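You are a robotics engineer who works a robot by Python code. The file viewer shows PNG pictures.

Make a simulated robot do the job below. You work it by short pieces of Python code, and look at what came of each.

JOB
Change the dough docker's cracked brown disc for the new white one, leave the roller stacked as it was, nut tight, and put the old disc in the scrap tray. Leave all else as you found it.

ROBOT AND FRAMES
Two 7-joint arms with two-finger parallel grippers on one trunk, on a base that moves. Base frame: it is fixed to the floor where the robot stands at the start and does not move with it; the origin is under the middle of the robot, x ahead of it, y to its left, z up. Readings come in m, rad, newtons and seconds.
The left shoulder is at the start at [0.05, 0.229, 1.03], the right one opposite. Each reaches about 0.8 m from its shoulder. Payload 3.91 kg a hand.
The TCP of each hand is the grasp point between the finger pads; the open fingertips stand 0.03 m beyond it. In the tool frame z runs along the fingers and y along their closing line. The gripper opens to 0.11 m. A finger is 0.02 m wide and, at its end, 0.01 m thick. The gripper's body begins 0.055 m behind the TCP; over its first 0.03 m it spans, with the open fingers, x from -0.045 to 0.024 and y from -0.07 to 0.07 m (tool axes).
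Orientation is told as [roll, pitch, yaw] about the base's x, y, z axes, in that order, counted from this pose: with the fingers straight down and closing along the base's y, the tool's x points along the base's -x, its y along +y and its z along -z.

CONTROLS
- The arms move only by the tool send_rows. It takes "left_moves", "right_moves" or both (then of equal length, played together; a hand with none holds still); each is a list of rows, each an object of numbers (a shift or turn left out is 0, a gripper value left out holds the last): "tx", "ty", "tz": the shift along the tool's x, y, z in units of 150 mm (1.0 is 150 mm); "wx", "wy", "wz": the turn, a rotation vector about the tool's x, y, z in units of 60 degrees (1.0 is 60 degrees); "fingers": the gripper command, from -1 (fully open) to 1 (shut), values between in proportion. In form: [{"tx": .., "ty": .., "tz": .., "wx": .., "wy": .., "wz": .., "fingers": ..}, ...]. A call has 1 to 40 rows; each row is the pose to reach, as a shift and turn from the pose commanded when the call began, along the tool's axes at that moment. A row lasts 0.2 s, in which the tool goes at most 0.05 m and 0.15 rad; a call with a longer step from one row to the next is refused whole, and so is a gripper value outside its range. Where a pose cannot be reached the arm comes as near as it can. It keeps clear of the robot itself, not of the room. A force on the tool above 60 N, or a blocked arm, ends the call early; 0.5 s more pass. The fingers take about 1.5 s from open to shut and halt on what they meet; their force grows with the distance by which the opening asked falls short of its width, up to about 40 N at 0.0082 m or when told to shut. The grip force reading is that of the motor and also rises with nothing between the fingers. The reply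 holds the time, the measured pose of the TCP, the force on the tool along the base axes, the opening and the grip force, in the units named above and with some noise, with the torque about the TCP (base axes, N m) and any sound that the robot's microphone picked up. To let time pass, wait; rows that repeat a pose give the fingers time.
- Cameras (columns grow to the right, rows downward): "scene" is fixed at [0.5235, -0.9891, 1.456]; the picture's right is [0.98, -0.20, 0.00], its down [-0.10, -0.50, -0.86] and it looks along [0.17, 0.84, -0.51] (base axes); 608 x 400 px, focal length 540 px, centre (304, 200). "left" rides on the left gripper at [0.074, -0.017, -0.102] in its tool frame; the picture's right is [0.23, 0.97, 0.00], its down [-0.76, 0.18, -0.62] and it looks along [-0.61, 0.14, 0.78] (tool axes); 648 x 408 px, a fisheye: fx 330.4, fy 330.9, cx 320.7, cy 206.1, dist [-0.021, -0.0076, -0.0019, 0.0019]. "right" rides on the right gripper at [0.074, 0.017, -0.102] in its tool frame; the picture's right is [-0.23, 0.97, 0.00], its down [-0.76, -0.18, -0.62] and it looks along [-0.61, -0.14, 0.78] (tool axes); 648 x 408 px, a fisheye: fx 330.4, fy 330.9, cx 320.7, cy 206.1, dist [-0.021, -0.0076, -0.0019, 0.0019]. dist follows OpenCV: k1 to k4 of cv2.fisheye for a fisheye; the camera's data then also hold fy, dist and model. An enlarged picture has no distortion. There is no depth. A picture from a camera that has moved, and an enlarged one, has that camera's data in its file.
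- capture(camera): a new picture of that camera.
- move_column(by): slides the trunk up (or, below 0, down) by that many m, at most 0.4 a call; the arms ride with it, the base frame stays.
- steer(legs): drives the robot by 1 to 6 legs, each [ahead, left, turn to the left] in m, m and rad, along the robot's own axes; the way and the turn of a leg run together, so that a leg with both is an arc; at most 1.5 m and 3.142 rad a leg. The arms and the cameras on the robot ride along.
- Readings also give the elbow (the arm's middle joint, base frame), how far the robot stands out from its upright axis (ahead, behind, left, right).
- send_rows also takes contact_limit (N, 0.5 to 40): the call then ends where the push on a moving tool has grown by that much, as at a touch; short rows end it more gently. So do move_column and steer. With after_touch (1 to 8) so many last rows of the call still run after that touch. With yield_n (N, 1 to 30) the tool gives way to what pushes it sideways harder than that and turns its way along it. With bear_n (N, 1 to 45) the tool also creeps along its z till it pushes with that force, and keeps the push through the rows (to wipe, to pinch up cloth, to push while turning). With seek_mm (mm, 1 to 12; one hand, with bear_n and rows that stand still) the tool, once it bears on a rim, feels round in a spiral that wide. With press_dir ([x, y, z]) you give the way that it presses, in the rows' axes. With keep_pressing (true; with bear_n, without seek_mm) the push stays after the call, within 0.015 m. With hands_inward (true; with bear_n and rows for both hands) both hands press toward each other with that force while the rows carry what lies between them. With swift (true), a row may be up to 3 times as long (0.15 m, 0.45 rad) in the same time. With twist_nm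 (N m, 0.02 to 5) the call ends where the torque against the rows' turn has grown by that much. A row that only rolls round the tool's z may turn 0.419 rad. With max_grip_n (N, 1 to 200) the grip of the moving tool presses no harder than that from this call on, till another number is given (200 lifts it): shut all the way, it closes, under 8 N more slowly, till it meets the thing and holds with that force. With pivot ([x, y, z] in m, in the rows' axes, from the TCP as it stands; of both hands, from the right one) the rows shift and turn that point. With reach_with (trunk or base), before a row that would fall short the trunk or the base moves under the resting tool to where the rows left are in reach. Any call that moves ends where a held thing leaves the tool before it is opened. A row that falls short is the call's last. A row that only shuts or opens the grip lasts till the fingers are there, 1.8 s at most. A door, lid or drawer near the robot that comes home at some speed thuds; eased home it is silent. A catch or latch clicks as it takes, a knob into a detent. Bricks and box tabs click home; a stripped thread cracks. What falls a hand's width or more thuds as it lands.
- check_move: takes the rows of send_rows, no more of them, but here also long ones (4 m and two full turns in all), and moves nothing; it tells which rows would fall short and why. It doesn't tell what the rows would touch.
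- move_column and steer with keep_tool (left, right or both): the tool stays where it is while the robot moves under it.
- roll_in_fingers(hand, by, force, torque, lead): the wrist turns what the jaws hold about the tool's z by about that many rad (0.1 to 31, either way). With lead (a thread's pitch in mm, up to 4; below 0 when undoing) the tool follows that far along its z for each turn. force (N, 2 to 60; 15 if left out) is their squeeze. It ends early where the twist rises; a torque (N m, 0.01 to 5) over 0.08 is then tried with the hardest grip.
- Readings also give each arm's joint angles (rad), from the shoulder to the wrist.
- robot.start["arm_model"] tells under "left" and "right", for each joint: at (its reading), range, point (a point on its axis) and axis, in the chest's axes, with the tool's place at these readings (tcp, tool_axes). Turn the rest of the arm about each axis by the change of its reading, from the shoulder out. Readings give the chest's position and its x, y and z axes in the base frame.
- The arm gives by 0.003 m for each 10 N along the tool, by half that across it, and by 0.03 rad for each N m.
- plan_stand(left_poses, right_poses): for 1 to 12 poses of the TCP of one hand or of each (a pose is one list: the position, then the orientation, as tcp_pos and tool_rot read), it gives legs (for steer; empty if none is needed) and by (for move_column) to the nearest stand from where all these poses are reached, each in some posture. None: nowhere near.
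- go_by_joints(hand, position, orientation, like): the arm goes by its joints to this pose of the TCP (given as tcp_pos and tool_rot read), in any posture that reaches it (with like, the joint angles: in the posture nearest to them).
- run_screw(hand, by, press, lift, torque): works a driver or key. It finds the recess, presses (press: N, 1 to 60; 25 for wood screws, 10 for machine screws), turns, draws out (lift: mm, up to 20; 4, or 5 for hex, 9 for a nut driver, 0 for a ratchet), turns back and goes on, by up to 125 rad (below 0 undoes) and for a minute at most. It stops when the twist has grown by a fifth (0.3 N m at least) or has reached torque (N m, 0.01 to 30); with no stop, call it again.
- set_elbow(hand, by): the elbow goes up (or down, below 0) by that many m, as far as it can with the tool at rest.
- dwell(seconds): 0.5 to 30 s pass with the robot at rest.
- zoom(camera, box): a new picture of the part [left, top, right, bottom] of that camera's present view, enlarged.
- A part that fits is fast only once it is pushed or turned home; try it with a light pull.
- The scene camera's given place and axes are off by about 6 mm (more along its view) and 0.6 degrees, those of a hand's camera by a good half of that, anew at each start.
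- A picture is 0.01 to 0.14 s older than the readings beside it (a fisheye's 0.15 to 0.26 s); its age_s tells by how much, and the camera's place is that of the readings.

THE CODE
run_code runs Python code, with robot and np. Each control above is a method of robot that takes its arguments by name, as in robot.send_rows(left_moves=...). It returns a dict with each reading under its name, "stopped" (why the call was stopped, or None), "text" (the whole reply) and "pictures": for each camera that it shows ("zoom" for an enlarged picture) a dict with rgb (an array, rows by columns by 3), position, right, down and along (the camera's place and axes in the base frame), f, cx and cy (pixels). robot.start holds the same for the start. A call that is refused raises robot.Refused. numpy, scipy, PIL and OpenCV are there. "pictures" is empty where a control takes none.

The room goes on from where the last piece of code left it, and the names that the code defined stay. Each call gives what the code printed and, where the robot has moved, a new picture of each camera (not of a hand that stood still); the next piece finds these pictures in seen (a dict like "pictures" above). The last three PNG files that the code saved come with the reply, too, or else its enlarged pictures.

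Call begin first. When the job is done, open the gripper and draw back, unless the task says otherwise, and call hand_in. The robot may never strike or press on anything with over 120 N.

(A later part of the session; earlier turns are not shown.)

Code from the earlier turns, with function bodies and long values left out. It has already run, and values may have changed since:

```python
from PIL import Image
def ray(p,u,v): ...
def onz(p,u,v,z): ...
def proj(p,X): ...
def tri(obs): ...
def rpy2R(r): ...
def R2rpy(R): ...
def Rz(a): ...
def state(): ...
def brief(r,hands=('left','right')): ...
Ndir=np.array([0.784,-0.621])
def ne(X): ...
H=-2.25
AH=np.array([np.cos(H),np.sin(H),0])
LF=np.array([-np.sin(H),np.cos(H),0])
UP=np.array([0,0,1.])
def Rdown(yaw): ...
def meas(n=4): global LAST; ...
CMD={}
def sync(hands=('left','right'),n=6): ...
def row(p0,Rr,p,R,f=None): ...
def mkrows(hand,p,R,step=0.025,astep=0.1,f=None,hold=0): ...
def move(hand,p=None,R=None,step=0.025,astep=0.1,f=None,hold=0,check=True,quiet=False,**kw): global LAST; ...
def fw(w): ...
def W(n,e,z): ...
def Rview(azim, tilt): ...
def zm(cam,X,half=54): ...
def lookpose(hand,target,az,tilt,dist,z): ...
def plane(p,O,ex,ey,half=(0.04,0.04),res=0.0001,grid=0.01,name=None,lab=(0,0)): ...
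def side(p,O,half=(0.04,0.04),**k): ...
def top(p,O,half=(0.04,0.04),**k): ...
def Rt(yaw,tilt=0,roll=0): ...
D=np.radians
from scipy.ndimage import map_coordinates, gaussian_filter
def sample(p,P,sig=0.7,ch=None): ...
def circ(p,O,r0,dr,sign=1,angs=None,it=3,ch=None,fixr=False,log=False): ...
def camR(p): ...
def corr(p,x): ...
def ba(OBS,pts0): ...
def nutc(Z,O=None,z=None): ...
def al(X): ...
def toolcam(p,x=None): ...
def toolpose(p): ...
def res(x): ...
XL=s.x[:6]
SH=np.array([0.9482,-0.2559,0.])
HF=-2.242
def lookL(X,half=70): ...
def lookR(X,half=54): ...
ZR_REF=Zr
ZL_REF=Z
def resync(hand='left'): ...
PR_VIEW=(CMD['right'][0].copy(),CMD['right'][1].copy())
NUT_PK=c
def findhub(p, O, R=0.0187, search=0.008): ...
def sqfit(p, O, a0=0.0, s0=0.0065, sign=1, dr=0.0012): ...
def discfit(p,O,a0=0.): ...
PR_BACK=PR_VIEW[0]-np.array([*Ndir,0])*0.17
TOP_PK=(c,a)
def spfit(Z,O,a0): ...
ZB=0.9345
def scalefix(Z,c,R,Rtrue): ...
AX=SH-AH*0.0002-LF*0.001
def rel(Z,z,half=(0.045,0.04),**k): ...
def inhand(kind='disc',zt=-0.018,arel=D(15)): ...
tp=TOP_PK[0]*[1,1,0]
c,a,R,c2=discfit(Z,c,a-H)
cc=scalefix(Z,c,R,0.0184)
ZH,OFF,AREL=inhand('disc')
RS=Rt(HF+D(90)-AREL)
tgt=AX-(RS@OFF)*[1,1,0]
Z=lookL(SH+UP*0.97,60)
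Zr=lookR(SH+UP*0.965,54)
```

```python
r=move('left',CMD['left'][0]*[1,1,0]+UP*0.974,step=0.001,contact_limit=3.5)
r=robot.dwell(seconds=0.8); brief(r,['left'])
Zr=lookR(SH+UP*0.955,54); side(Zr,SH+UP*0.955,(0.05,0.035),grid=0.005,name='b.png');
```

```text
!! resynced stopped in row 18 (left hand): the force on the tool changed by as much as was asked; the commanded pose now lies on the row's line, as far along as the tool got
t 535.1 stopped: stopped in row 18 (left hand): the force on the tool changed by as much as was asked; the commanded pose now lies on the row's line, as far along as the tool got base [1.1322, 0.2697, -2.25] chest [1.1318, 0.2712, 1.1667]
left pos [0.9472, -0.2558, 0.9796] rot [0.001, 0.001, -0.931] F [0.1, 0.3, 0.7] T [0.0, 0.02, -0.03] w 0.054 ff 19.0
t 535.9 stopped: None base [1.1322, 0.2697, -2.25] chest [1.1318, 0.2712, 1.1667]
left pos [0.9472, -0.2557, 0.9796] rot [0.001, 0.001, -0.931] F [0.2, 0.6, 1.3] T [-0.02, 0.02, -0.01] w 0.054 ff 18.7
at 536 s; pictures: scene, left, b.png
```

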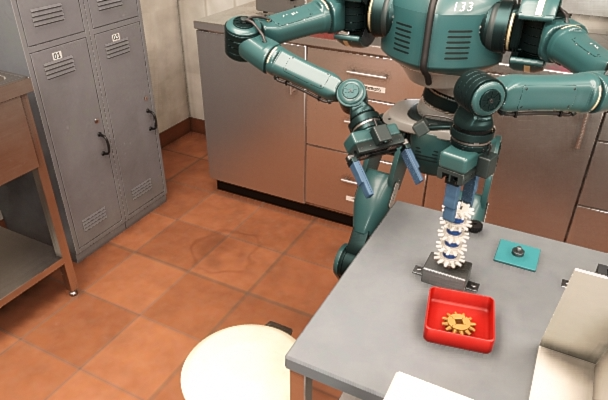

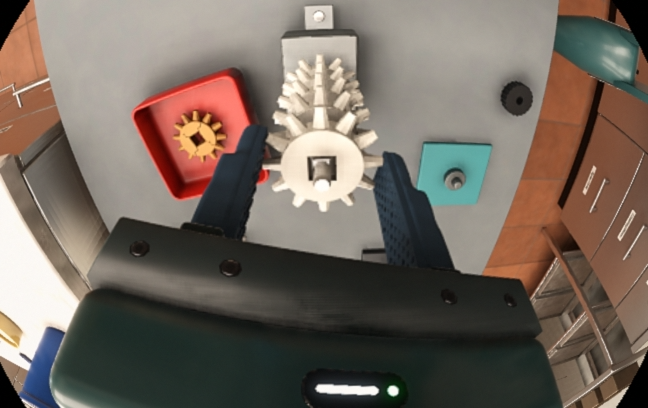

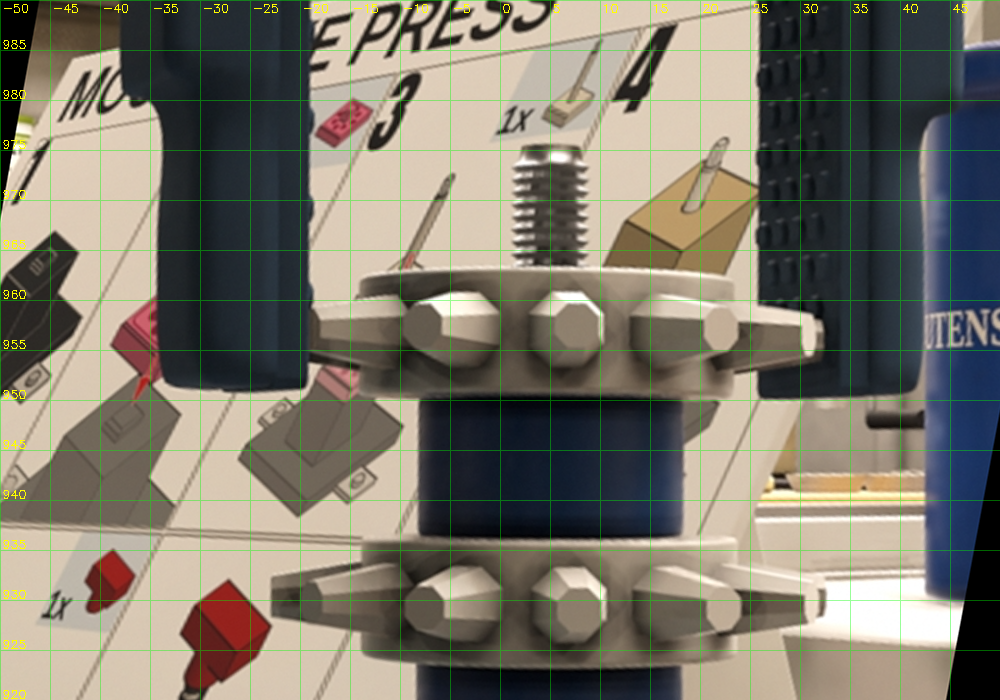

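```python
r=move('left',f=fw(0.075),hold=5)
r=move('left',CMD['left'][0]*[1,1,0]+UP*1.04,step=0.006,contact_limit=4,quiet=True)
r=move('right',PR_VIEW[0]-np.array([*Ndir,0])*0.08,quiet=True)
npk=NUT_PK*[1,1,0]
r=move('left',npk+UP*1.04,Rt(HF),f=fw(0.055),step=0.02,quiet=True)
r=move('left',npk+UP*0.90,step=0.012,quiet=True)
r=move('left',npk+UP*0.862,step=0.005,contact_limit=5,quiet=True)
Z=lookL(NUT_PK); c,rr,q=nutc(Z,NUT_PK); print(al(c-Z['tp']),rr,q)
r=move('left',CMD['left'][0]*[1,1,0]+(c-Z['tp'])*[1,1,0]+UP*0.835,step=0.002,contact_limit=3)
Z=lookL(NUT_PK); c,rr,q=nutc(Z,NUT_PK); print(al(c-Z['tp']),rr,q)
def toolview(Z,zt,half=(0.025,0.025),**k): 
    q=toolcam(Z,XL); return plane(q,[0,0,zt],np.array([0,-1.,0]),np.array([-1.,0,0]),half,**k)
Image.fromarray(np.hstack([toolview(ZL_REF,0.0156,res=0.00008,grid=0.005),toolview(Z,Z['tp'][2]-0.818,res=0.00008,grid=0.005)])).save('a.png')
```

```text
t 537.4 stopped: None base [1.1322, 0.2697, -2.25] chest [1.1318, 0.2711, 1.1667]
left pos [0.9472, -0.2558, 0.9796] rot [0.003, -0.001, -0.93] F [-0.2, -0.3, -0.8] T [0.01, 0.02, 0.01] w 0.0752 ff 0.0
[  2.7674   0.2076 -43.8135] 0.004740038356121523 0.7888888888888889
t 553.2 stopped: None base [1.1322, 0.2697, -2.25] chest [1.1329, 0.2705, 1.1724]
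left pos [1.0765, -0.1125, 0.8362] rot [0.003, -0.001, -2.236] F [-0.3, 0.4, 0.2] T [-0.03, -0.02, 0.01] w 0.0552 ff 0.1
[ -0.6976   0.296  -16.2334] 0.004665236860294183 0.6444444444444445
at 554 s; pictures: scene, right, left, a.png
```

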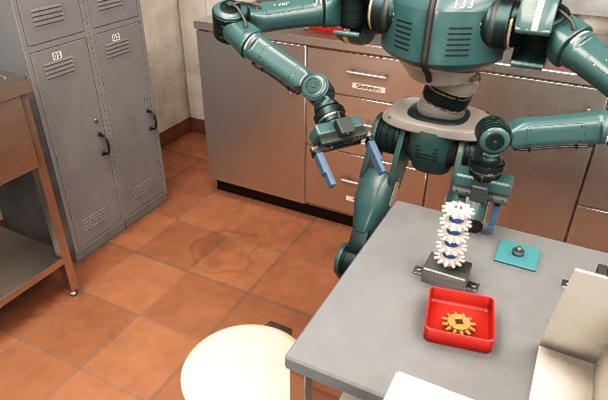

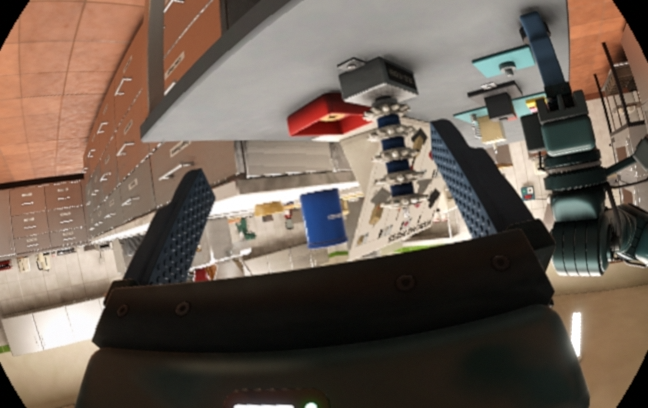

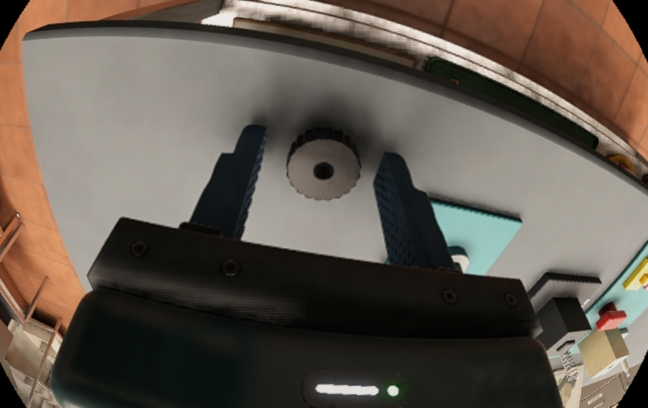

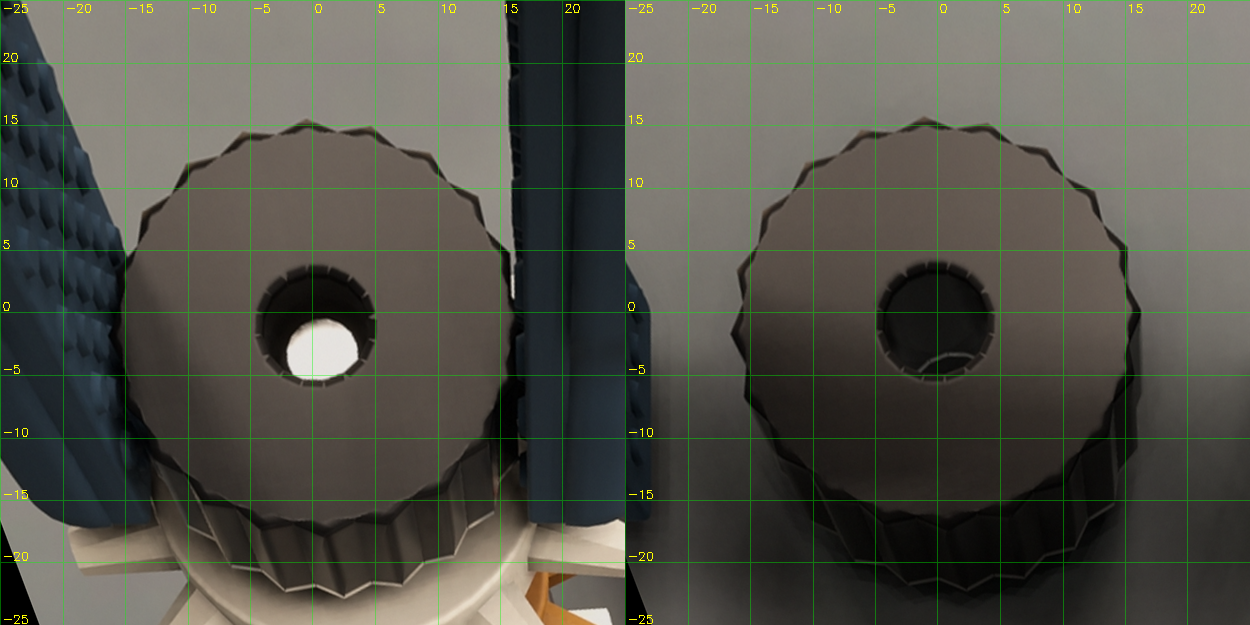

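```python
r=move('left',f=fw(0.041),hold=4,quiet=True)
r=move('left',f=1,hold=8,max_grip_n=25)
r=move('left',CMD['left'][0]+UP*0.03,step=0.004,contact_limit=5,quiet=True)
r=move('left',CMD['left'][0]*[1,1,0]+UP*1.05,step=0.012,quiet=True)
r=move('left',AX+UP*1.05,Rt(HF+D(120)),step=0.015,quiet=True)
r=move('left',AX+UP*1.05,Rt(HF+D(255)),quiet=True)
r=move('right',PR_VIEW[0],quiet=True)
r=move('left',AX+UP*1.013,step=0.004,contact_limit=3); print(r['left_joint angles'],r['left_elbow'])
Z=lookL(SH+UP*0.975,75)
Zr=lookR(SH+UP*0.97,54); side(Zr,SH+UP*0.972,(0.04,0.028),grid=0.005,name='a.png')
Image.fromarray(np.hstack([rel(Z,0.9605,(0.04,0.04),res=0.000125,grid=0.005),toolview(Z,0.0168,(0.04,0.04),res=0.000125,grid=0.005)])).save('b.png')
Zs=zm('scene',SH+UP*0.97,50); side(Zs,SH+UP*0.972,(0.04,0.035),grid=0.005,name='c.png');
```

```text
t 557.6 stopped: None base [1.1322, 0.2697, -2.25] chest [1.1329, 0.2705, 1.1724]
left pos [1.0765, -0.1125, 0.8362] rot [0.003, -0.001, -2.237] F [-0.2, 0.8, -0.5] T [-0.03, 0.01, 0.02] w 0.033 ff 23.5
t 576.6 stopped: None base [1.1322, 0.2697, -2.25] chest [1.1324, 0.2715, 1.1727]
left pos [0.9486, -0.2543, 1.0125] rot [-0.006, 0.0, 2.21] F [0.3, -0.6, 0.1] T [0.0, 0.04, 0.02] w 0.033 ff 22.9
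[1.445, 0.614, -1.286, 1.477, -1.691, 1.777, 2.152] [1.2381, -0.2177, 1.1458]
at 577 s; pictures: scene, right, left, a.png, b.png, c.png
```

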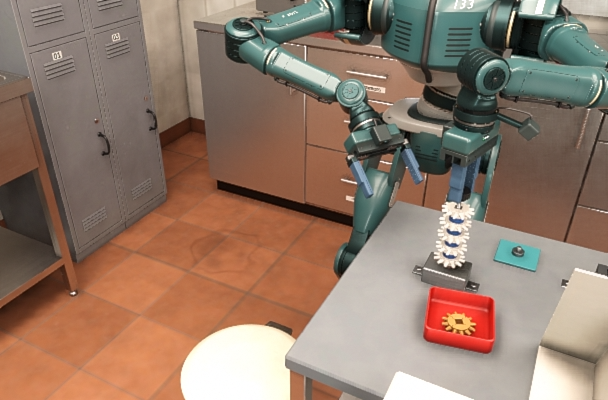

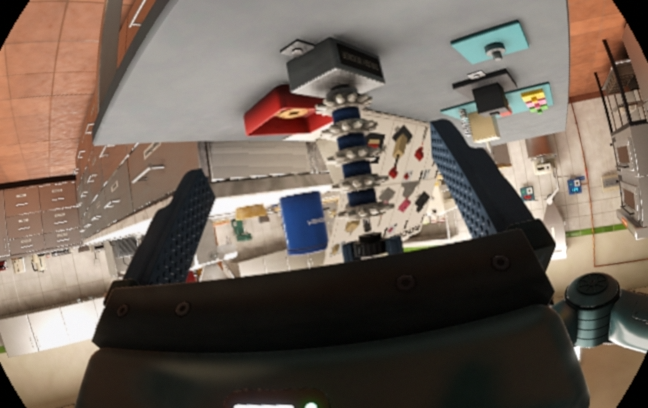

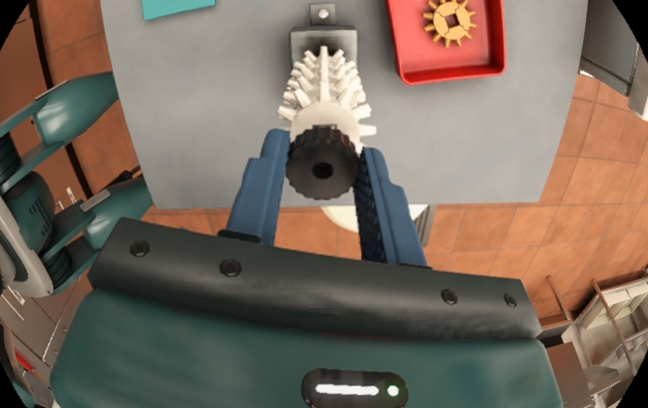

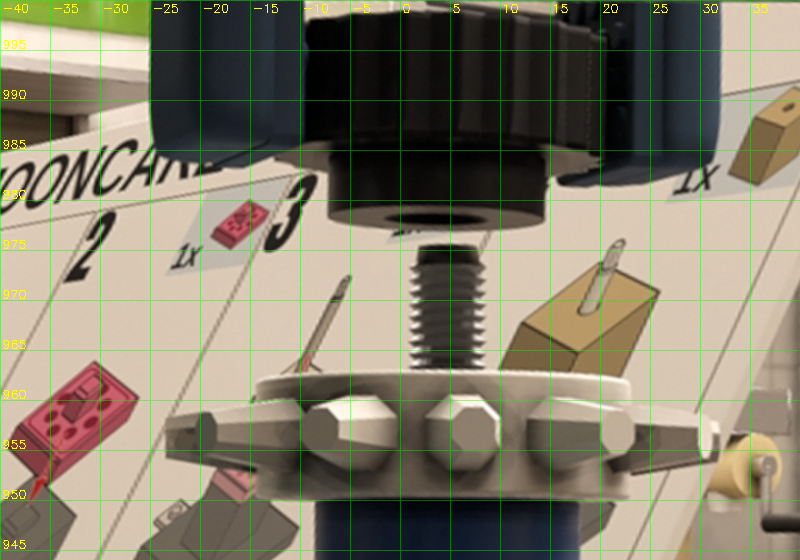

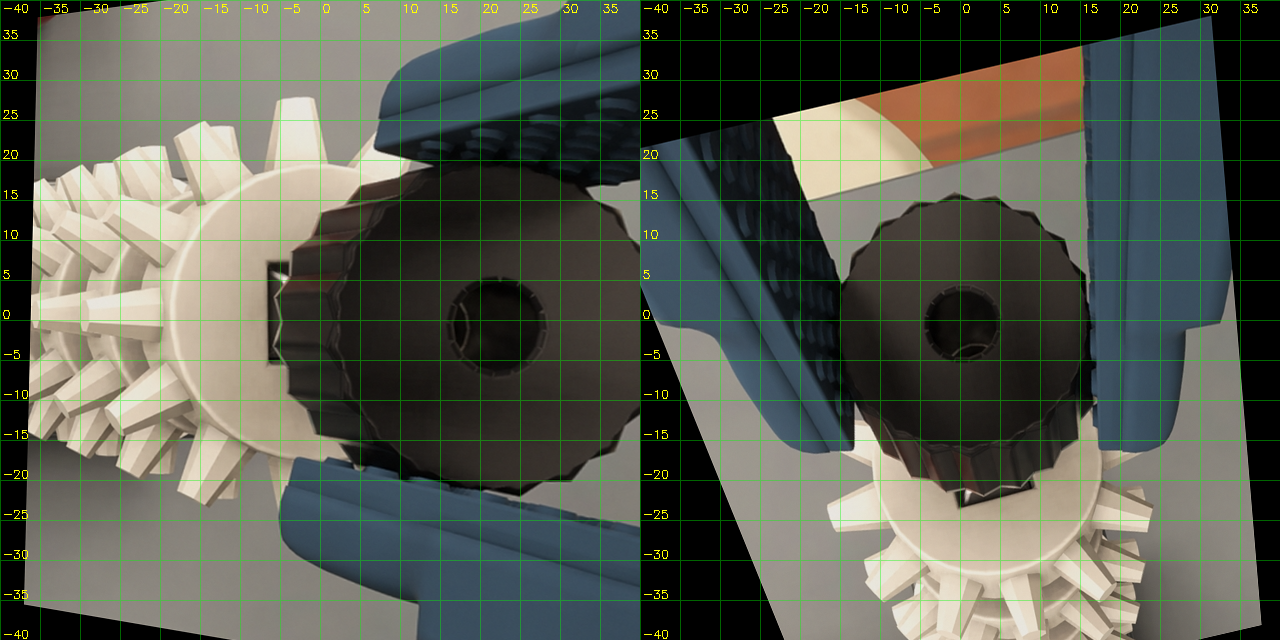

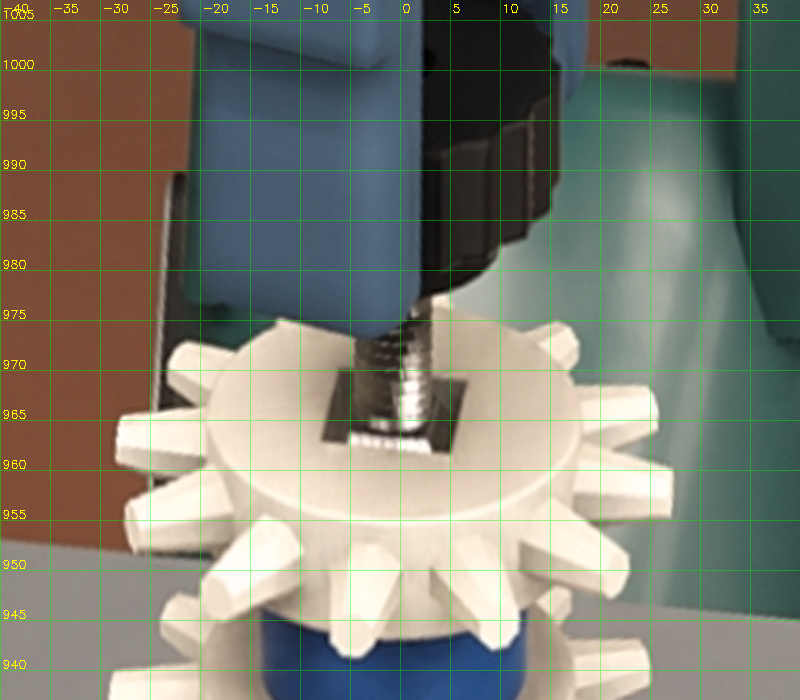

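```python
r=move('left',CMD['left'][0]*[1,1,0]+AH*0.0011-LF*0.0002+UP*1.0055,step=0.001,contact_limit=3)
Zr=lookR(SH+UP*0.97,54); a_=side(Zr,SH+UP*0.972,(0.03,0.025),grid=0.005)
if not r['stopped']:
    r=move('left',CMD['left'][0]*[1,1,0]+UP*0.996,step=0.0006,contact_limit=3)
r=robot.dwell(seconds=0.8); brief(r,['left'])
Zr=lookR(SH+UP*0.97,54); b_=side(Zr,SH+UP*0.972,(0.03,0.025),grid=0.005)
Image.fromarray(np.hstack([a_,b_])).save('a.png')
Z=lookL(SH+UP*0.975,60); toolview(Z,0.0168,res=0.00008,grid=0.005,name='b.png');
```

```text
!! resynced stopped in row 8 (left hand): the force on the tool changed by as much as was asked; the commanded pose now lies on the row's line, as far along as the tool got
t 579.2 stopped: stopped in row 8 (left hand): the force on the tool changed by as much as was asked; the commanded pose now lies on the row's line, as far along as the tool got base [1.1322, 0.2698, -2.25] chest [1.1324, 0.2715, 1.1727]
left pos [0.9483, -0.2555, 1.0091] rot [-0.006, 0.001, 2.21] F [0.3, -0.9, 0.7] T [-0.03, -0.05, 0.0] w 0.033 ff 23.1
t 580.0 stopped: None base [1.1322, 0.2697, -2.25] chest [1.1324, 0.2715, 1.1727]
left pos [0.9483, -0.2555, 1.0092] rot [-0.006, 0.001, 2.21] F [-0.6, -0.6, 0.0] T [-0.02, -0.02, -0.01] w 0.033 ff 22.8
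at 581 s; pictures: scene, left, a.png, b.png
```

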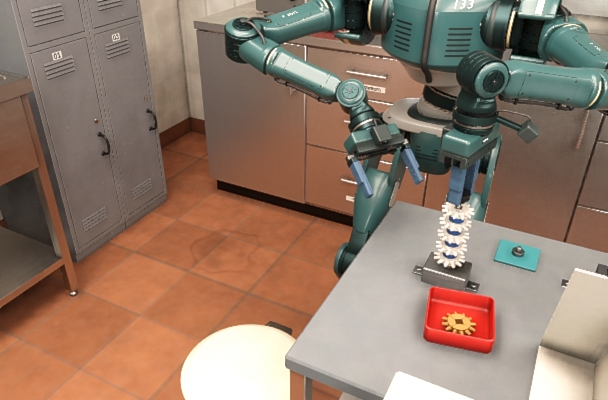

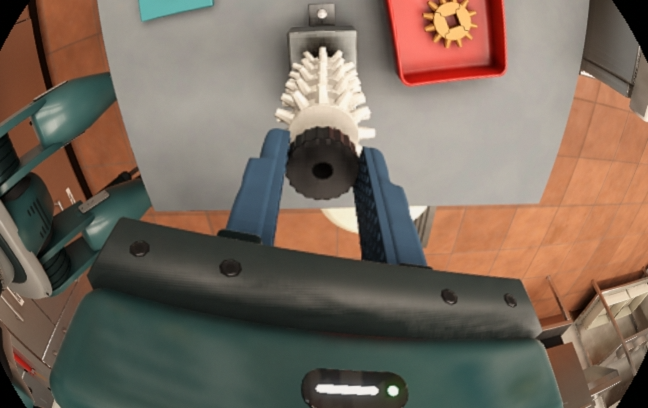

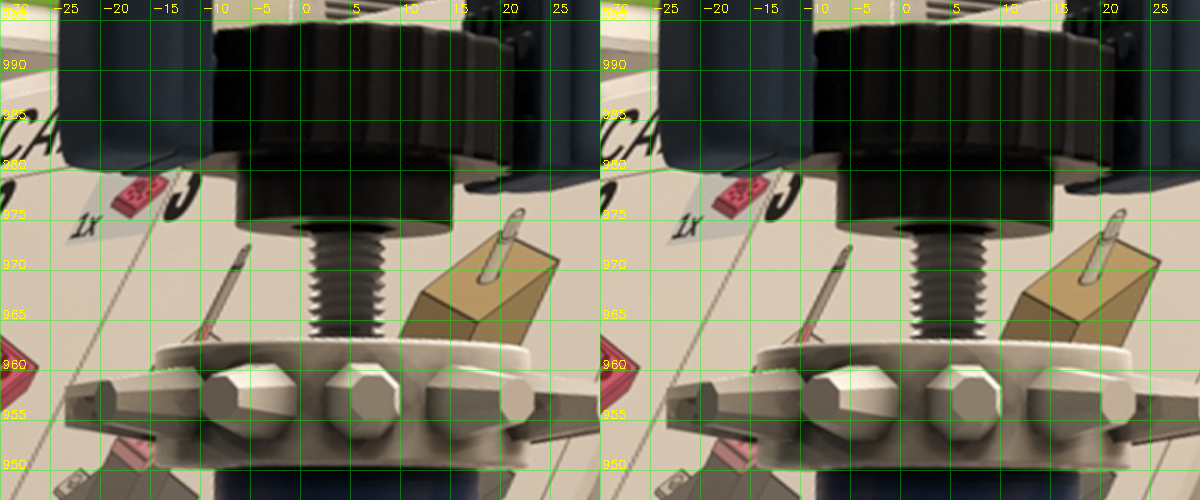

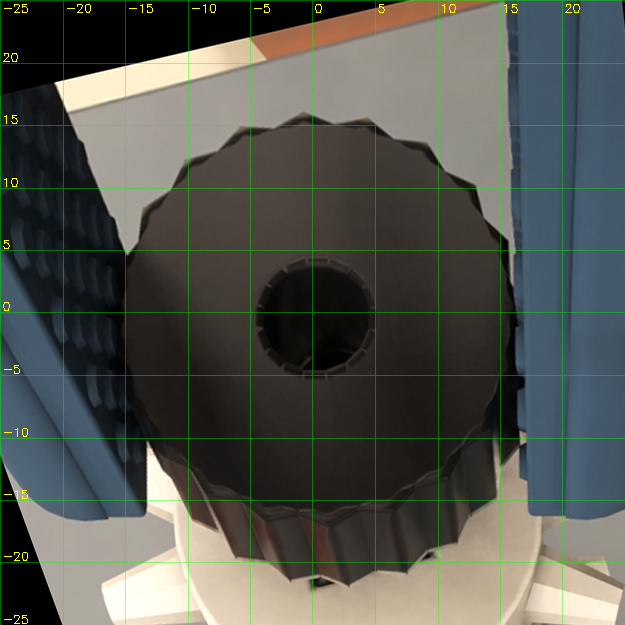

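```python
for k in range(3):
    r=move('left',CMD['left'][0]-UP*0.0006,hold=6,quiet=True)
    print(r['left_tcp_pos'],r.get('left_mean force'),al(r['left_mean force'])/1000,r['left_ft_torque'])
Zr=lookR(SH+UP*0.97,54); side(Zr,SH+UP*0.972,(0.03,0.025),grid=0.005,name='a.png')
Zs=zm('scene',SH+UP*0.97,50); side(Zs,SH+UP*0.972,(0.04,0.035),grid=0.005,name='c.png');
```

```text
[0.9483, -0.2556, 1.0089] [0.02, -0.65, 1.51] [0.4932 0.4239 1.51  ] [-0.03, 0.03, -0.01]
[0.9483, -0.2557, 1.0088] [-0.29, -1.37, 2.05] [1.2481 0.635  2.05  ] [-0.05, 0.03, 0.01]
[0.9473, -0.256, 1.007] [-0.35, -1.5, 0.82] [1.387  0.6699 0.82  ] [-0.05, 0.02, 0.02]
at 585 s; pictures: scene, a.png, c.png
```

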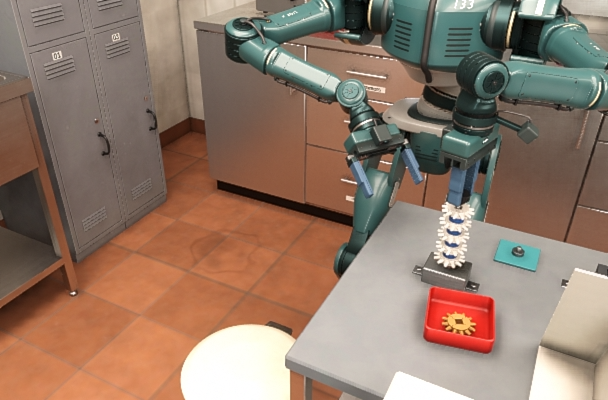

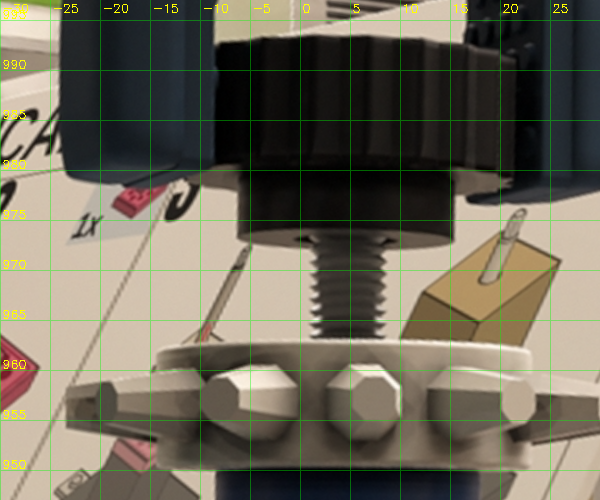

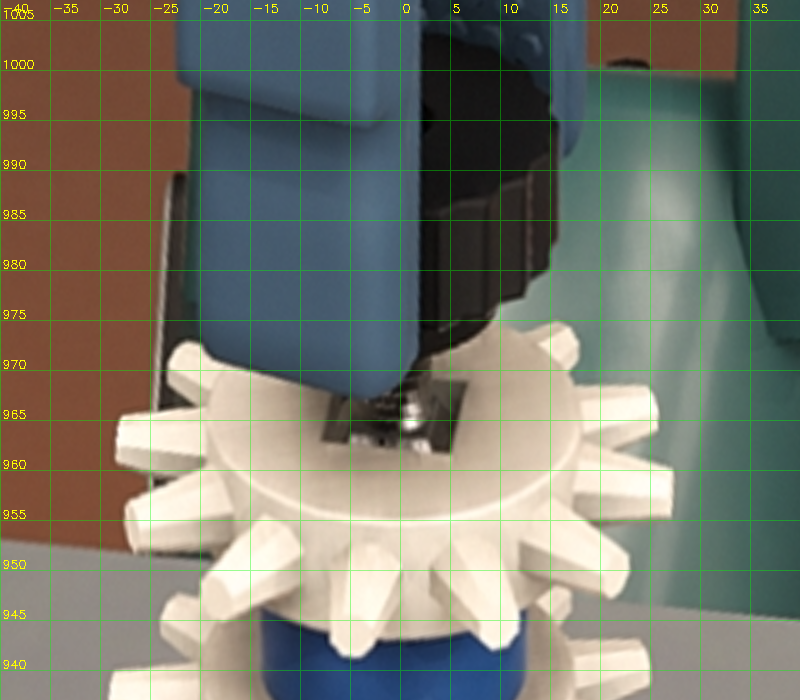

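```python
r=move('left',CMD['left'][0]*[1,1,0]+AH*0.0004+LF*0.0002+UP*0.995,step=0.0006,contact_limit=3.5)
r=robot.dwell(seconds=1); print(al(r['left_mean force'])/1000,r['left_ft_torque'])
Zr=lookR(SH+UP*0.97,54); side(Zr,SH+UP*0.972,(0.03,0.025),grid=0.005,name='a.png');
```

```text
!! resynced stopped in row 11 (left hand): the force on the tool changed by as much as was asked; the commanded pose now lies on the row's line, as far along as the tool got
t 587.8 stopped: stopped in row 11 (left hand): the force on the tool changed by as much as was asked; the commanded pose now lies on the row's line, as far along as the tool got base [1.1322, 0.2697, -2.25] chest [1.1327, 0.2713, 1.1727]
left pos [0.9472, -0.2561, 1.002] rot [-0.002, 0.008, 2.211] F [2.7, -2.5, 0.4] T [-0.03, 0.03, -0.05] w 0.033 ff 23.3
[0.9258 3.2151 0.8   ] [-0.09, 0.06, -0.05]
at 589 s; pictures: scene, left, a.png
```

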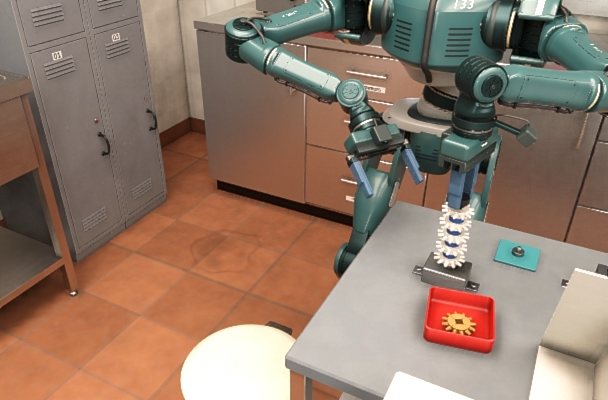

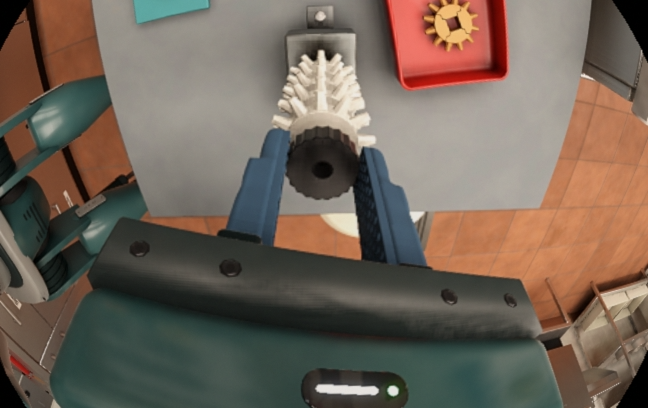

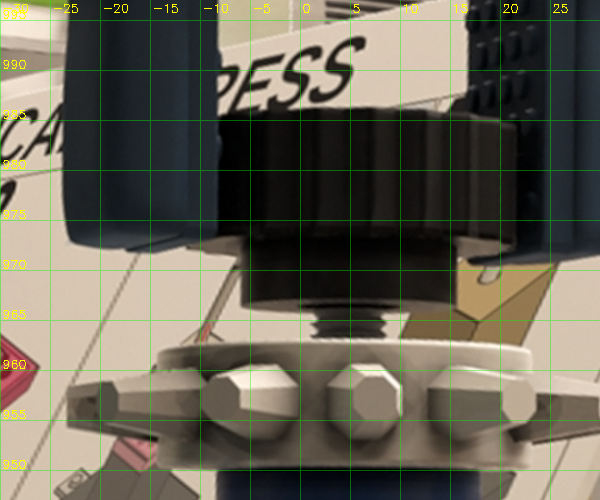

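```python
yaw=HF+D(255)
r=move('left',CMD['left'][0]+LF*0.0006+AH*0.0002,Rt(yaw),hold=5,quiet=True); print(al(r['left_mean force'])/1000,r['left_tool_rot'])
def nuth():
    Zr=lookR(SH+UP*0.97,54); im=side(Zr,SH+UP*0.972,(0.03,0.025),grid=0).astype(float)
    g=im[:,320:380].mean((1,2)); z=0.997-np.arange(len(g))*0.0001
    dg=np.gradient(gaussian_filter(g,1))
    i=np.argmin(np.where((z>0.978)&(z<0.992),dg,0)); 
    g2=im[:,430:470].mean((1,2)); 
    blue=gaussian_filter((im[:,300:400].mean((1,2))),1); j=np.argmin(np.where((z<0.953)&(z>0.948),np.gradient(blue),0))
    return round(z[i]*1000,2),round(z[j]*1000,2),Zr
print(nuth()[:2])
for k in range(3):
    yaw-=D(90)
    r=move('left',CMD['left'][0]-UP*0.0003,Rt(yaw),astep=0.08,quiet=True,bear_n=3,twist_nm=0.2)
    q=robot.dwell(seconds=0.7)
    print(round(np.degrees(yaw-HF)),q['left_tcp_pos'],q['left_tool_rot'],al(q['left_mean force'])/1000,q['left_ft_torque'],r['stopped'],nuth()[:2]); print(r['text'].split('chest axes')[1][70:])
    if r['stopped']: break
Zr=nuth()[2]; side(Zr,SH+UP*0.972,(0.03,0.025),grid=0.005,name='a.png');
```

```text
[0.9425 2.6373 0.34  ] [0.001, 0.001, 2.213]
(np.float64(986.2), np.float64(950.2))
165 [0.9469, -0.2561, 1.0016] [0.003, -0.002, 0.64] [0.4287 1.2201 4.12  ] [0.0, -0.03, 0.04] None (np.float64(986.3), np.float64(950.3))
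1.0]]
75 [0.9487, -0.2563, 0.9997] [0.001, 0.004, -0.934] [0.2729 0.0918 3.07  ] [0.03, -0.03, 0.01] None (np.float64(985.6), np.float64(950.3))
1.0]]
-15 [0.949, -0.2563, 0.9994] [-0.003, 0.003, -2.503] [-0.4373  2.1017  3.06  ] [-0.02, -0.04, 0.0] None (np.float64(990.8), np.float64(950.3))
02, 1.0]]
at 605 s; pictures: scene, left, a.png
```

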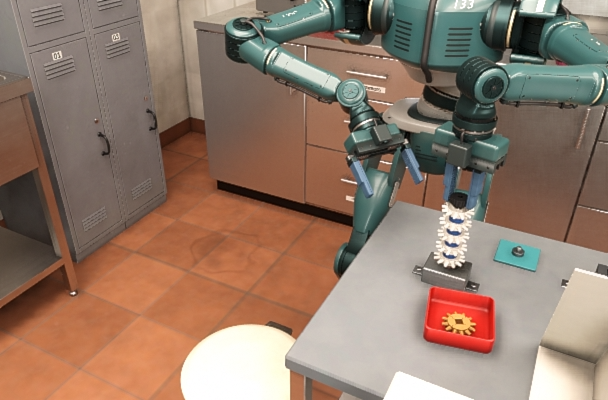

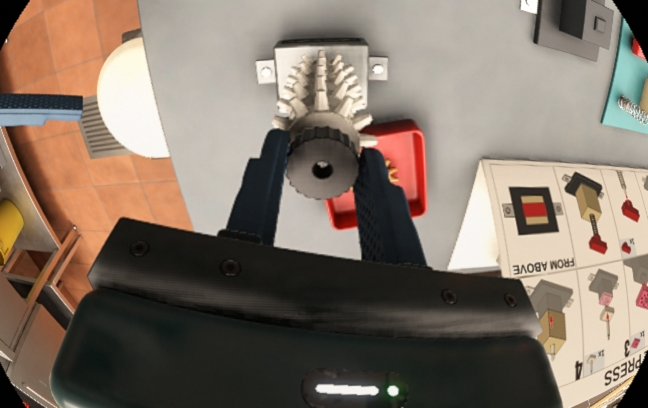

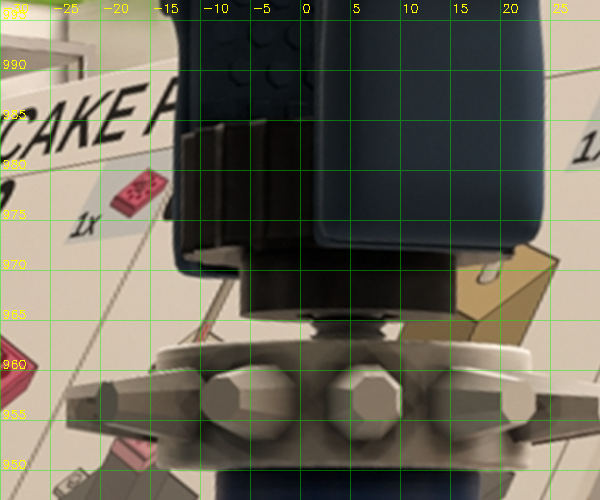

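```python
resync()
r=move('left',CMD['left'][0]+UP*0.002,hold=6,step=0.0005,quiet=True); print(r['left_tcp_pos'],al(r['left_mean force'])/1000)
r=move('left',CMD['left'][0]+UP*0.001,hold=6,step=0.0005,quiet=True); print(r['left_tcp_pos'],al(r['left_mean force'])/1000)
Zr=nuth()[2]; side(Zr,SH+UP*0.972,(0.03,0.025),grid=0.005,name='a.png');
r=move('left',CMD['left'][0]-UP*0.0018,hold=6,step=0.0005,quiet=True); print(r['left_tcp_pos'],al(r['left_mean force'])/1000)
```

```text
[0.949, -0.2563, 0.9994] [-1.1604  2.4561 -1.42  ]
[0.949, -0.2564, 0.9994] [-1.5377  2.3186 -5.64  ]
[0.949, -0.2564, 0.9994] [-1.5738  3.0478 -2.52  ]
at 612 s; pictures: scene, a.png
```

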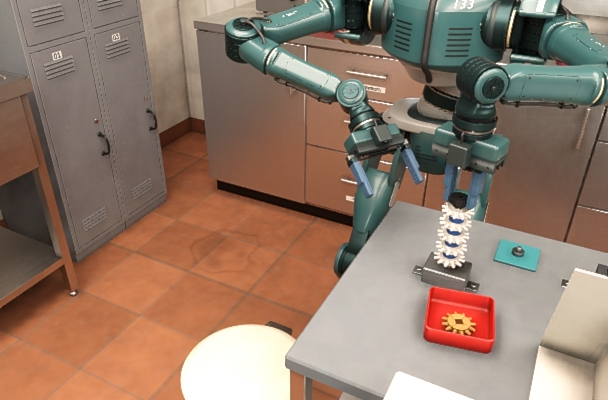

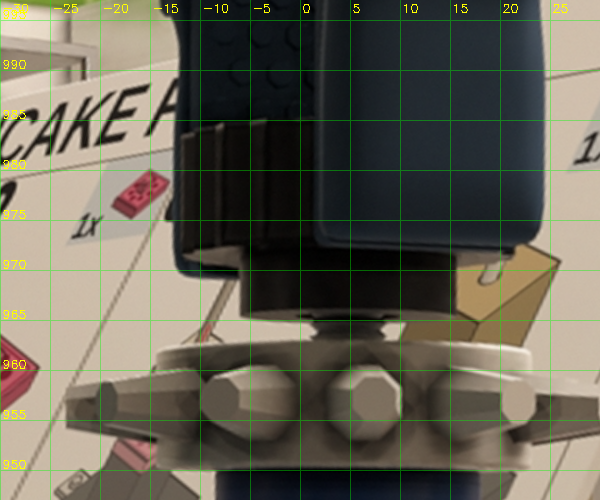

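```python
def regrip(yaw_to,grip=25):
    move('left',f=fw(0.046),hold=4,quiet=True)
    y=R2rpy(CMD['left'][1])[2]; y=H+((y-H+D(40))%(2*np.pi))-D(40)
    n=int(np.ceil(abs(yaw_to-y)/D(140)))
    for i in range(1,n+1): move('left',R=Rt(y+(yaw_to-y)*i/n),astep=0.14,quiet=True)
    r=move('left',f=1,hold=8,max_grip_n=grip,quiet=True); print('regrip w',r['left_gripper_width'],r['left_tcp_pos'],al(r['left_mean force'])/1000,r['left_ft_torque'])
    return yaw_to
def turn(deg,twist=0.2,astep=0.08):
    global yaw
    yaw-=D(deg)
    r=move('left',CMD['left'][0]-UP*0.00125*deg/360,Rt(yaw),astep=astep,quiet=True,twist_nm=twist)
    T=[robot.dwell(seconds=0.5) for i in range(3)]; q=T[-1]
    print(round(np.degrees(yaw-HF)),round(np.degrees((q['left_tool_rot'][2]-HF+D(40))%(2*np.pi)-D(40)),1),q['left_tcp_pos'],(al(q['left_mean force'])/1000).round(1),'Tz',round(np.mean([t['left_ft_torque'][2] for t in T]),3),q['left_gripper_width'],r['stopped'])
    extra=[l for l in r['text'].split('\n') if 'sound' in l or 'heard' in l or 'crack' in l]
    if extra: print(extra)
    return r
r=move('left',CMD['left'][0]+LF*0.0004-AH*0.0002-UP*0.0006,hold=3,quiet=True)
for s_ in range(2):
    yaw=regrip(HF+D(255))
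    for k in range(3):
        r=turn(90)
        if r['stopped']: break
        if k==1: print(nuth()[:2])
    if r['stopped']: break
Zr=nuth()[2]; side(Zr,SH+UP*0.972,(0.03,0.025),grid=0.005,name='a.png');
```

```text
regrip w 0.0322 [0.9481, -0.2559, 0.9997] [ 0.0849 -0.1371  0.    ] [0.01, -0.03, 0.0]
165 165.1 [0.9491, -0.2558, 0.9992] [-0.3  0.1  0.4] Tz -0.003 0.0322 None
75 75.1 [0.9489, -0.2563, 0.9989] [0.3 0.  0.1] Tz -0.02 0.032 None
(np.float64(984.7), np.float64(950.3))
-15 -14.7 [0.9474, -0.255, 0.9982] [-0.4 -0.1  0.2] Tz -0.033 0.032 None
regrip w 0.033 [0.9476, -0.2547, 0.9981] [-0.3698  0.267   0.05  ] [-0.02, -0.02, -0.02]
165 165.2 [0.9477, -0.2547, 0.9978] [-0.   0.3 -0.2] Tz -0.027 0.033 None
75 75.0 [0.9476, -0.2556, 0.9957] [-2.1  2.2  0.6] Tz 0.023 0.033 None
(np.float64(983.6), np.float64(950.2))
-15 -15.0 [0.9475, -0.2556, 0.9954] [ 0.2  0.2 -0. ] Tz -0.03 0.033 None
at 671 s; pictures: scene, a.png
```

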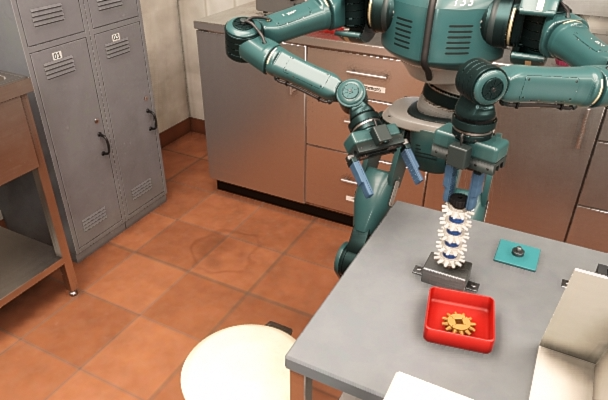

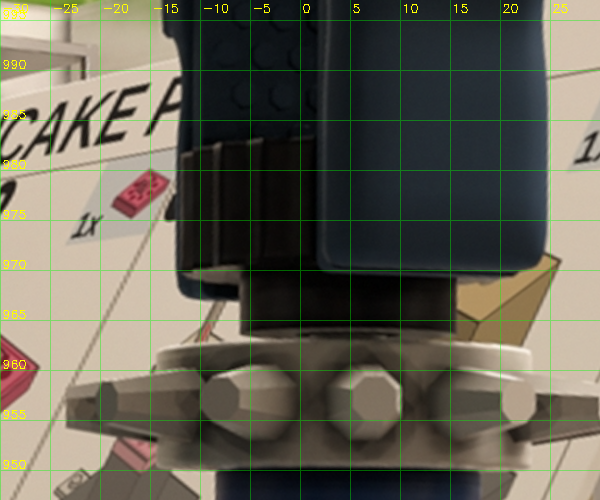

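```python
yaw=regrip(HF+D(255))
for k in range(3):
    r=turn(90)
    if k==1: print(nuth()[:2])
    if r['stopped']: break
yaw=regrip(HF+D(255),grip=200)
print(nuth()[:2])
for k in range(6):
    r=turn(30,astep=0.05,twist=0.25)
    if r['stopped']: break
h=nuth(); print(h[:2])
a_=side(ZR_REF,SH+UP*0.96,(0.035,0.03),grid=0.005); b_=side(h[2],SH+UP*0.96,(0.035,0.03),grid=0.005); Image.fromarray(np.hstack([a_,b_])).save('a.png')
```

```text
regrip w 0.0319 [0.947, -0.2557, 0.9983] [ 0.5676 -0.1458  0.13  ] [-0.05, 0.03, 0.05]
165 164.8 [0.9467, -0.2557, 0.9979] [2.5 1.4 1.6] Tz 0.027 0.0318 None
75 74.7 [0.9474, -0.2552, 0.9966] [ 1.8 -1.7  2.8] Tz 0.02 0.0318 None
(np.float64(982.7), np.float64(950.3))
-15 -14.9 [0.9477, -0.2553, 0.9964] [-1.6  2.1  0.2] Tz 0.01 0.0315 None
regrip w 0.0327 [0.9472, -0.2546, 0.9956] [ 2.2825 -0.5349  0.08  ] [0.01, 0.06, -0.02]
(np.float64(982.4), np.float64(950.3))
225 224.7 [0.9476, -0.2546, 0.9955] [-2.1 -2.5 -0.1] Tz 0.03 0.0327 None
195 195.1 [0.9478, -0.2545, 0.9967] [-3.  -1.  -0.2] Tz 0.013 0.0327 None
165 165.0 [0.9481, -0.2548, 0.9966] [-3.  -0.2 -0. ] Tz -0.007 0.0327 None
135 135.3 [0.9485, -0.2554, 0.9958] [-2.   2.3  0.2] Tz 0.017 0.0327 None
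105 105.3 [0.9483, -0.2558, 0.9957] [-1.1  3.1  0.2] Tz 0.0 0.0327 None
75 75.2 [0.9481, -0.256, 0.9956] [2.  2.6 0.3] Tz 0.017 0.0327 None
(np.float64(981.8), np.float64(950.3))
at 735 s; pictures: scene, left, a.png
```

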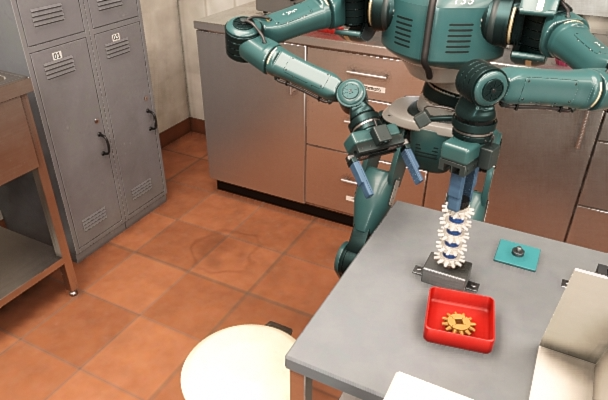

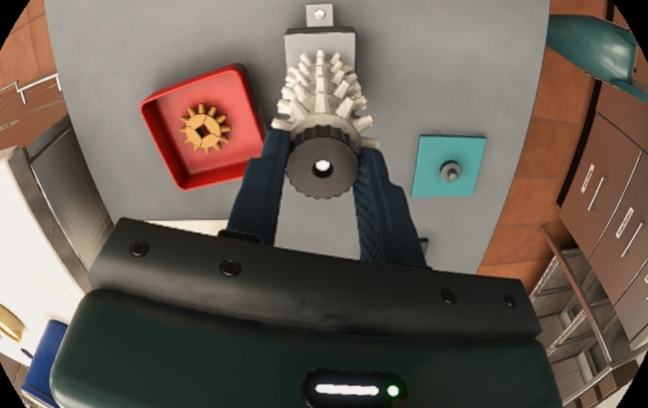

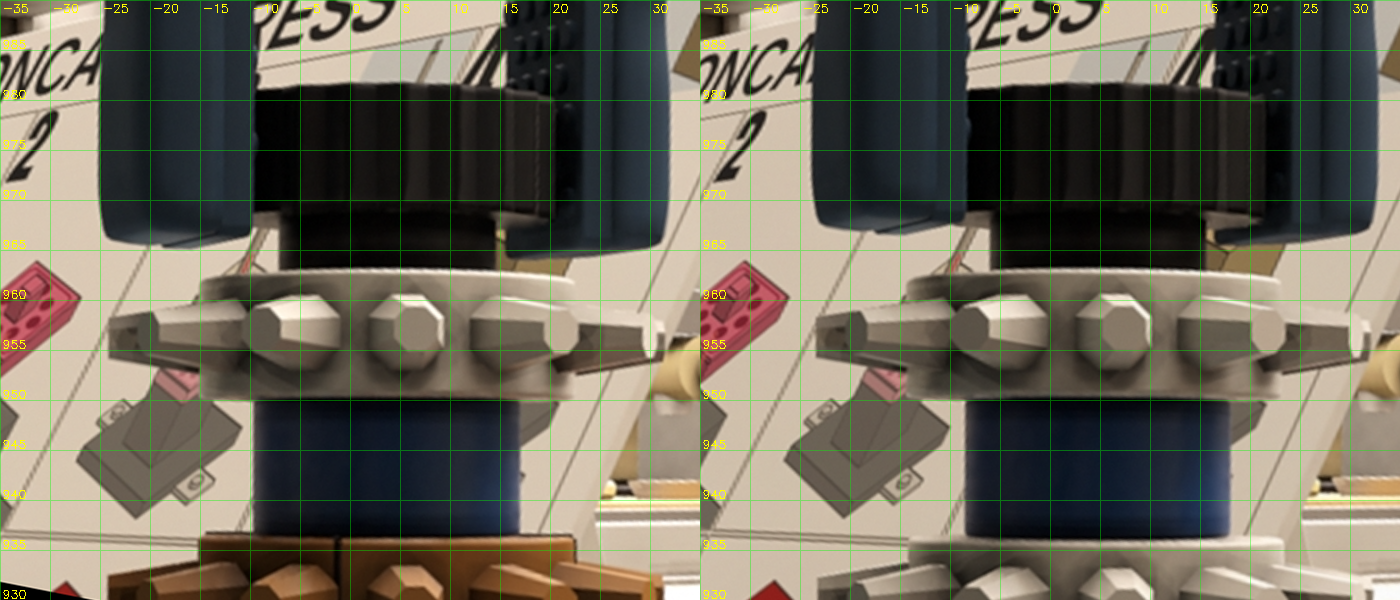

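```python
r=move('left',f=fw(0.046),hold=4,quiet=True)
r=move('left',CMD['left'][0]+LF*0.0003+AH*0.0003,hold=1,quiet=True)
yaw=regrip(HF+D(255),grip=200)
for k in range(9):
    r=turn(20,astep=0.04,twist=0.25)
    if r['stopped']: break
h=nuth(); print(h[:2])
a_=side(ZR_REF,SH+UP*0.96,(0.035,0.03),grid=0.005); b_=side(h[2],SH+UP*0.96,(0.035,0.03),grid=0.005); Image.fromarray(np.hstack([a_,b_])).save('a.png')
```

```text
regrip w 0.0328 [0.9487, -0.2557, 0.9952] [ 0.2064 -0.0647  0.13  ] [-0.02, 0.09, -0.03]
235 234.7 [0.9486, -0.2558, 0.9952] [-0.2 -0.1  0.2] Tz 0.01 0.0328 None
215 215.1 [0.9484, -0.2559, 0.9951] [ 0.3 -0.1 -0.2] Tz 0.02 0.0328 None
195 195.1 [0.9482, -0.2559, 0.995] [ 0.1 -0.4 -0.1] Tz 0.02 0.0328 None
175 175.2 [0.9486, -0.2559, 0.9957] [-0.3  0.1 -0.2] Tz 0.037 0.0328 None
155 155.2 [0.9485, -0.2558, 0.9956] [-0.4 -0.3 -0.3] Tz 0.007 0.0328 None
135 134.9 [0.9485, -0.2556, 0.9955] [ 1.1 -3.  -0. ] Tz 0.06 0.0327 None
115 114.8 [0.9477, -0.2541, 0.9947] [ 0.7 -2.4 -0.3] Tz 0.09 0.0327 None
95 94.9 [0.9478, -0.254, 0.9946] [-2.4 -3.4  0.1] Tz 0.137 0.0327 None
75 75.3 [0.948, -0.2539, 0.9945] [-0.9 -0.4  0.1] Tz 0.133 0.0327 None
(np.float64(981.2), np.float64(949.9))
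at 778 s; pictures: scene, a.png
```

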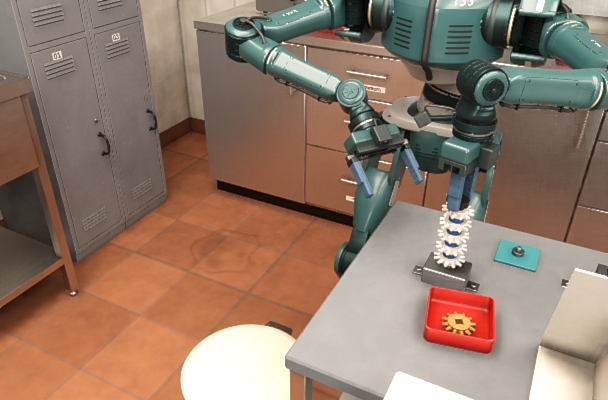

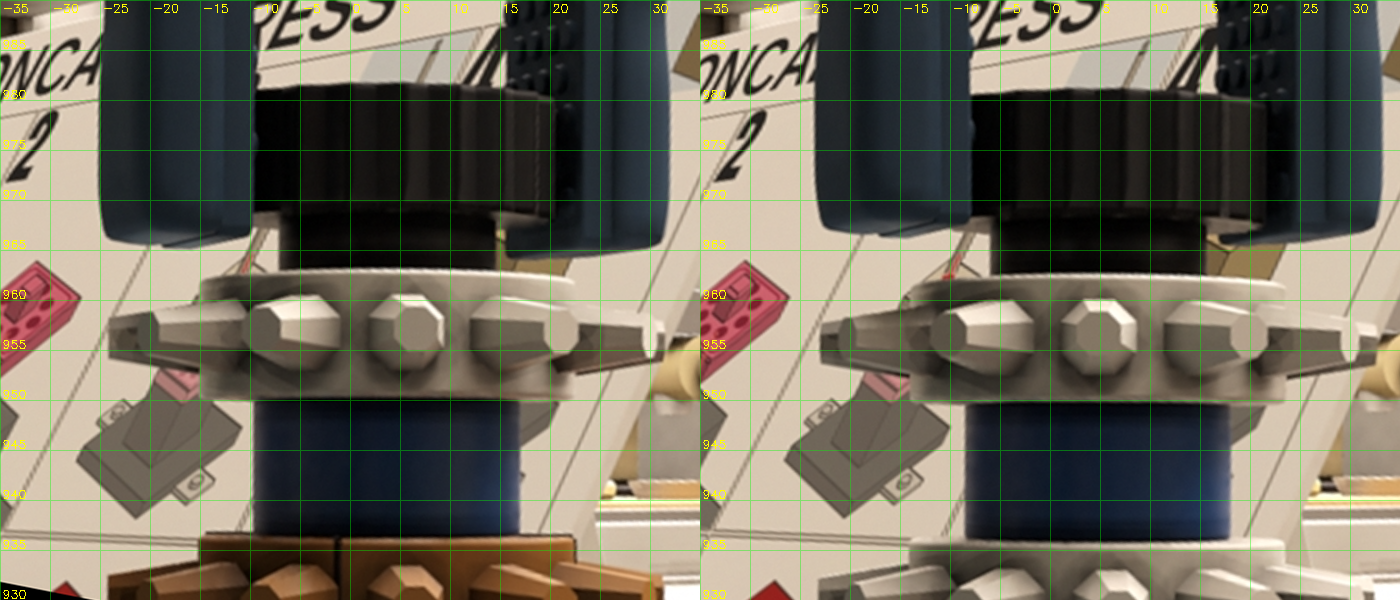

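```python
for k in range(5):
    r=turn(10,astep=0.025,twist=0.2)
    if r['stopped']: break
Zr=lookR(SH+UP*0.96,54)
a_=side(ZR_REF,SH+UP*0.96,(0.035,0.03),grid=0.005); b_=side(Zr,SH+UP*0.96,(0.035,0.03),grid=0.005); Image.fromarray(np.hstack([a_,b_])).save('a.png')
```

```text
65 65.1 [0.948, -0.254, 0.9946] [ 1.  -2.6  0.1] Tz 0.177 0.0327 None
55 55.2 [0.9488, -0.2558, 0.9954] [-3.4 -0.1 -0.2] Tz 0.147 0.0323 None
45 45.1 [0.9488, -0.2562, 0.9955] [-0.1 -0.   0.2] Tz 0.123 0.0315 None
35 35.1 [0.9486, -0.256, 0.9955] [3.4 0.6 0.8] Tz 0.197 0.0315 None
25 25.2 [0.9485, -0.2559, 0.9955] [ 3.3 -0.   1.8] Tz 0.227 0.0314 None
at 798 s; pictures: scene, left, a.png
```

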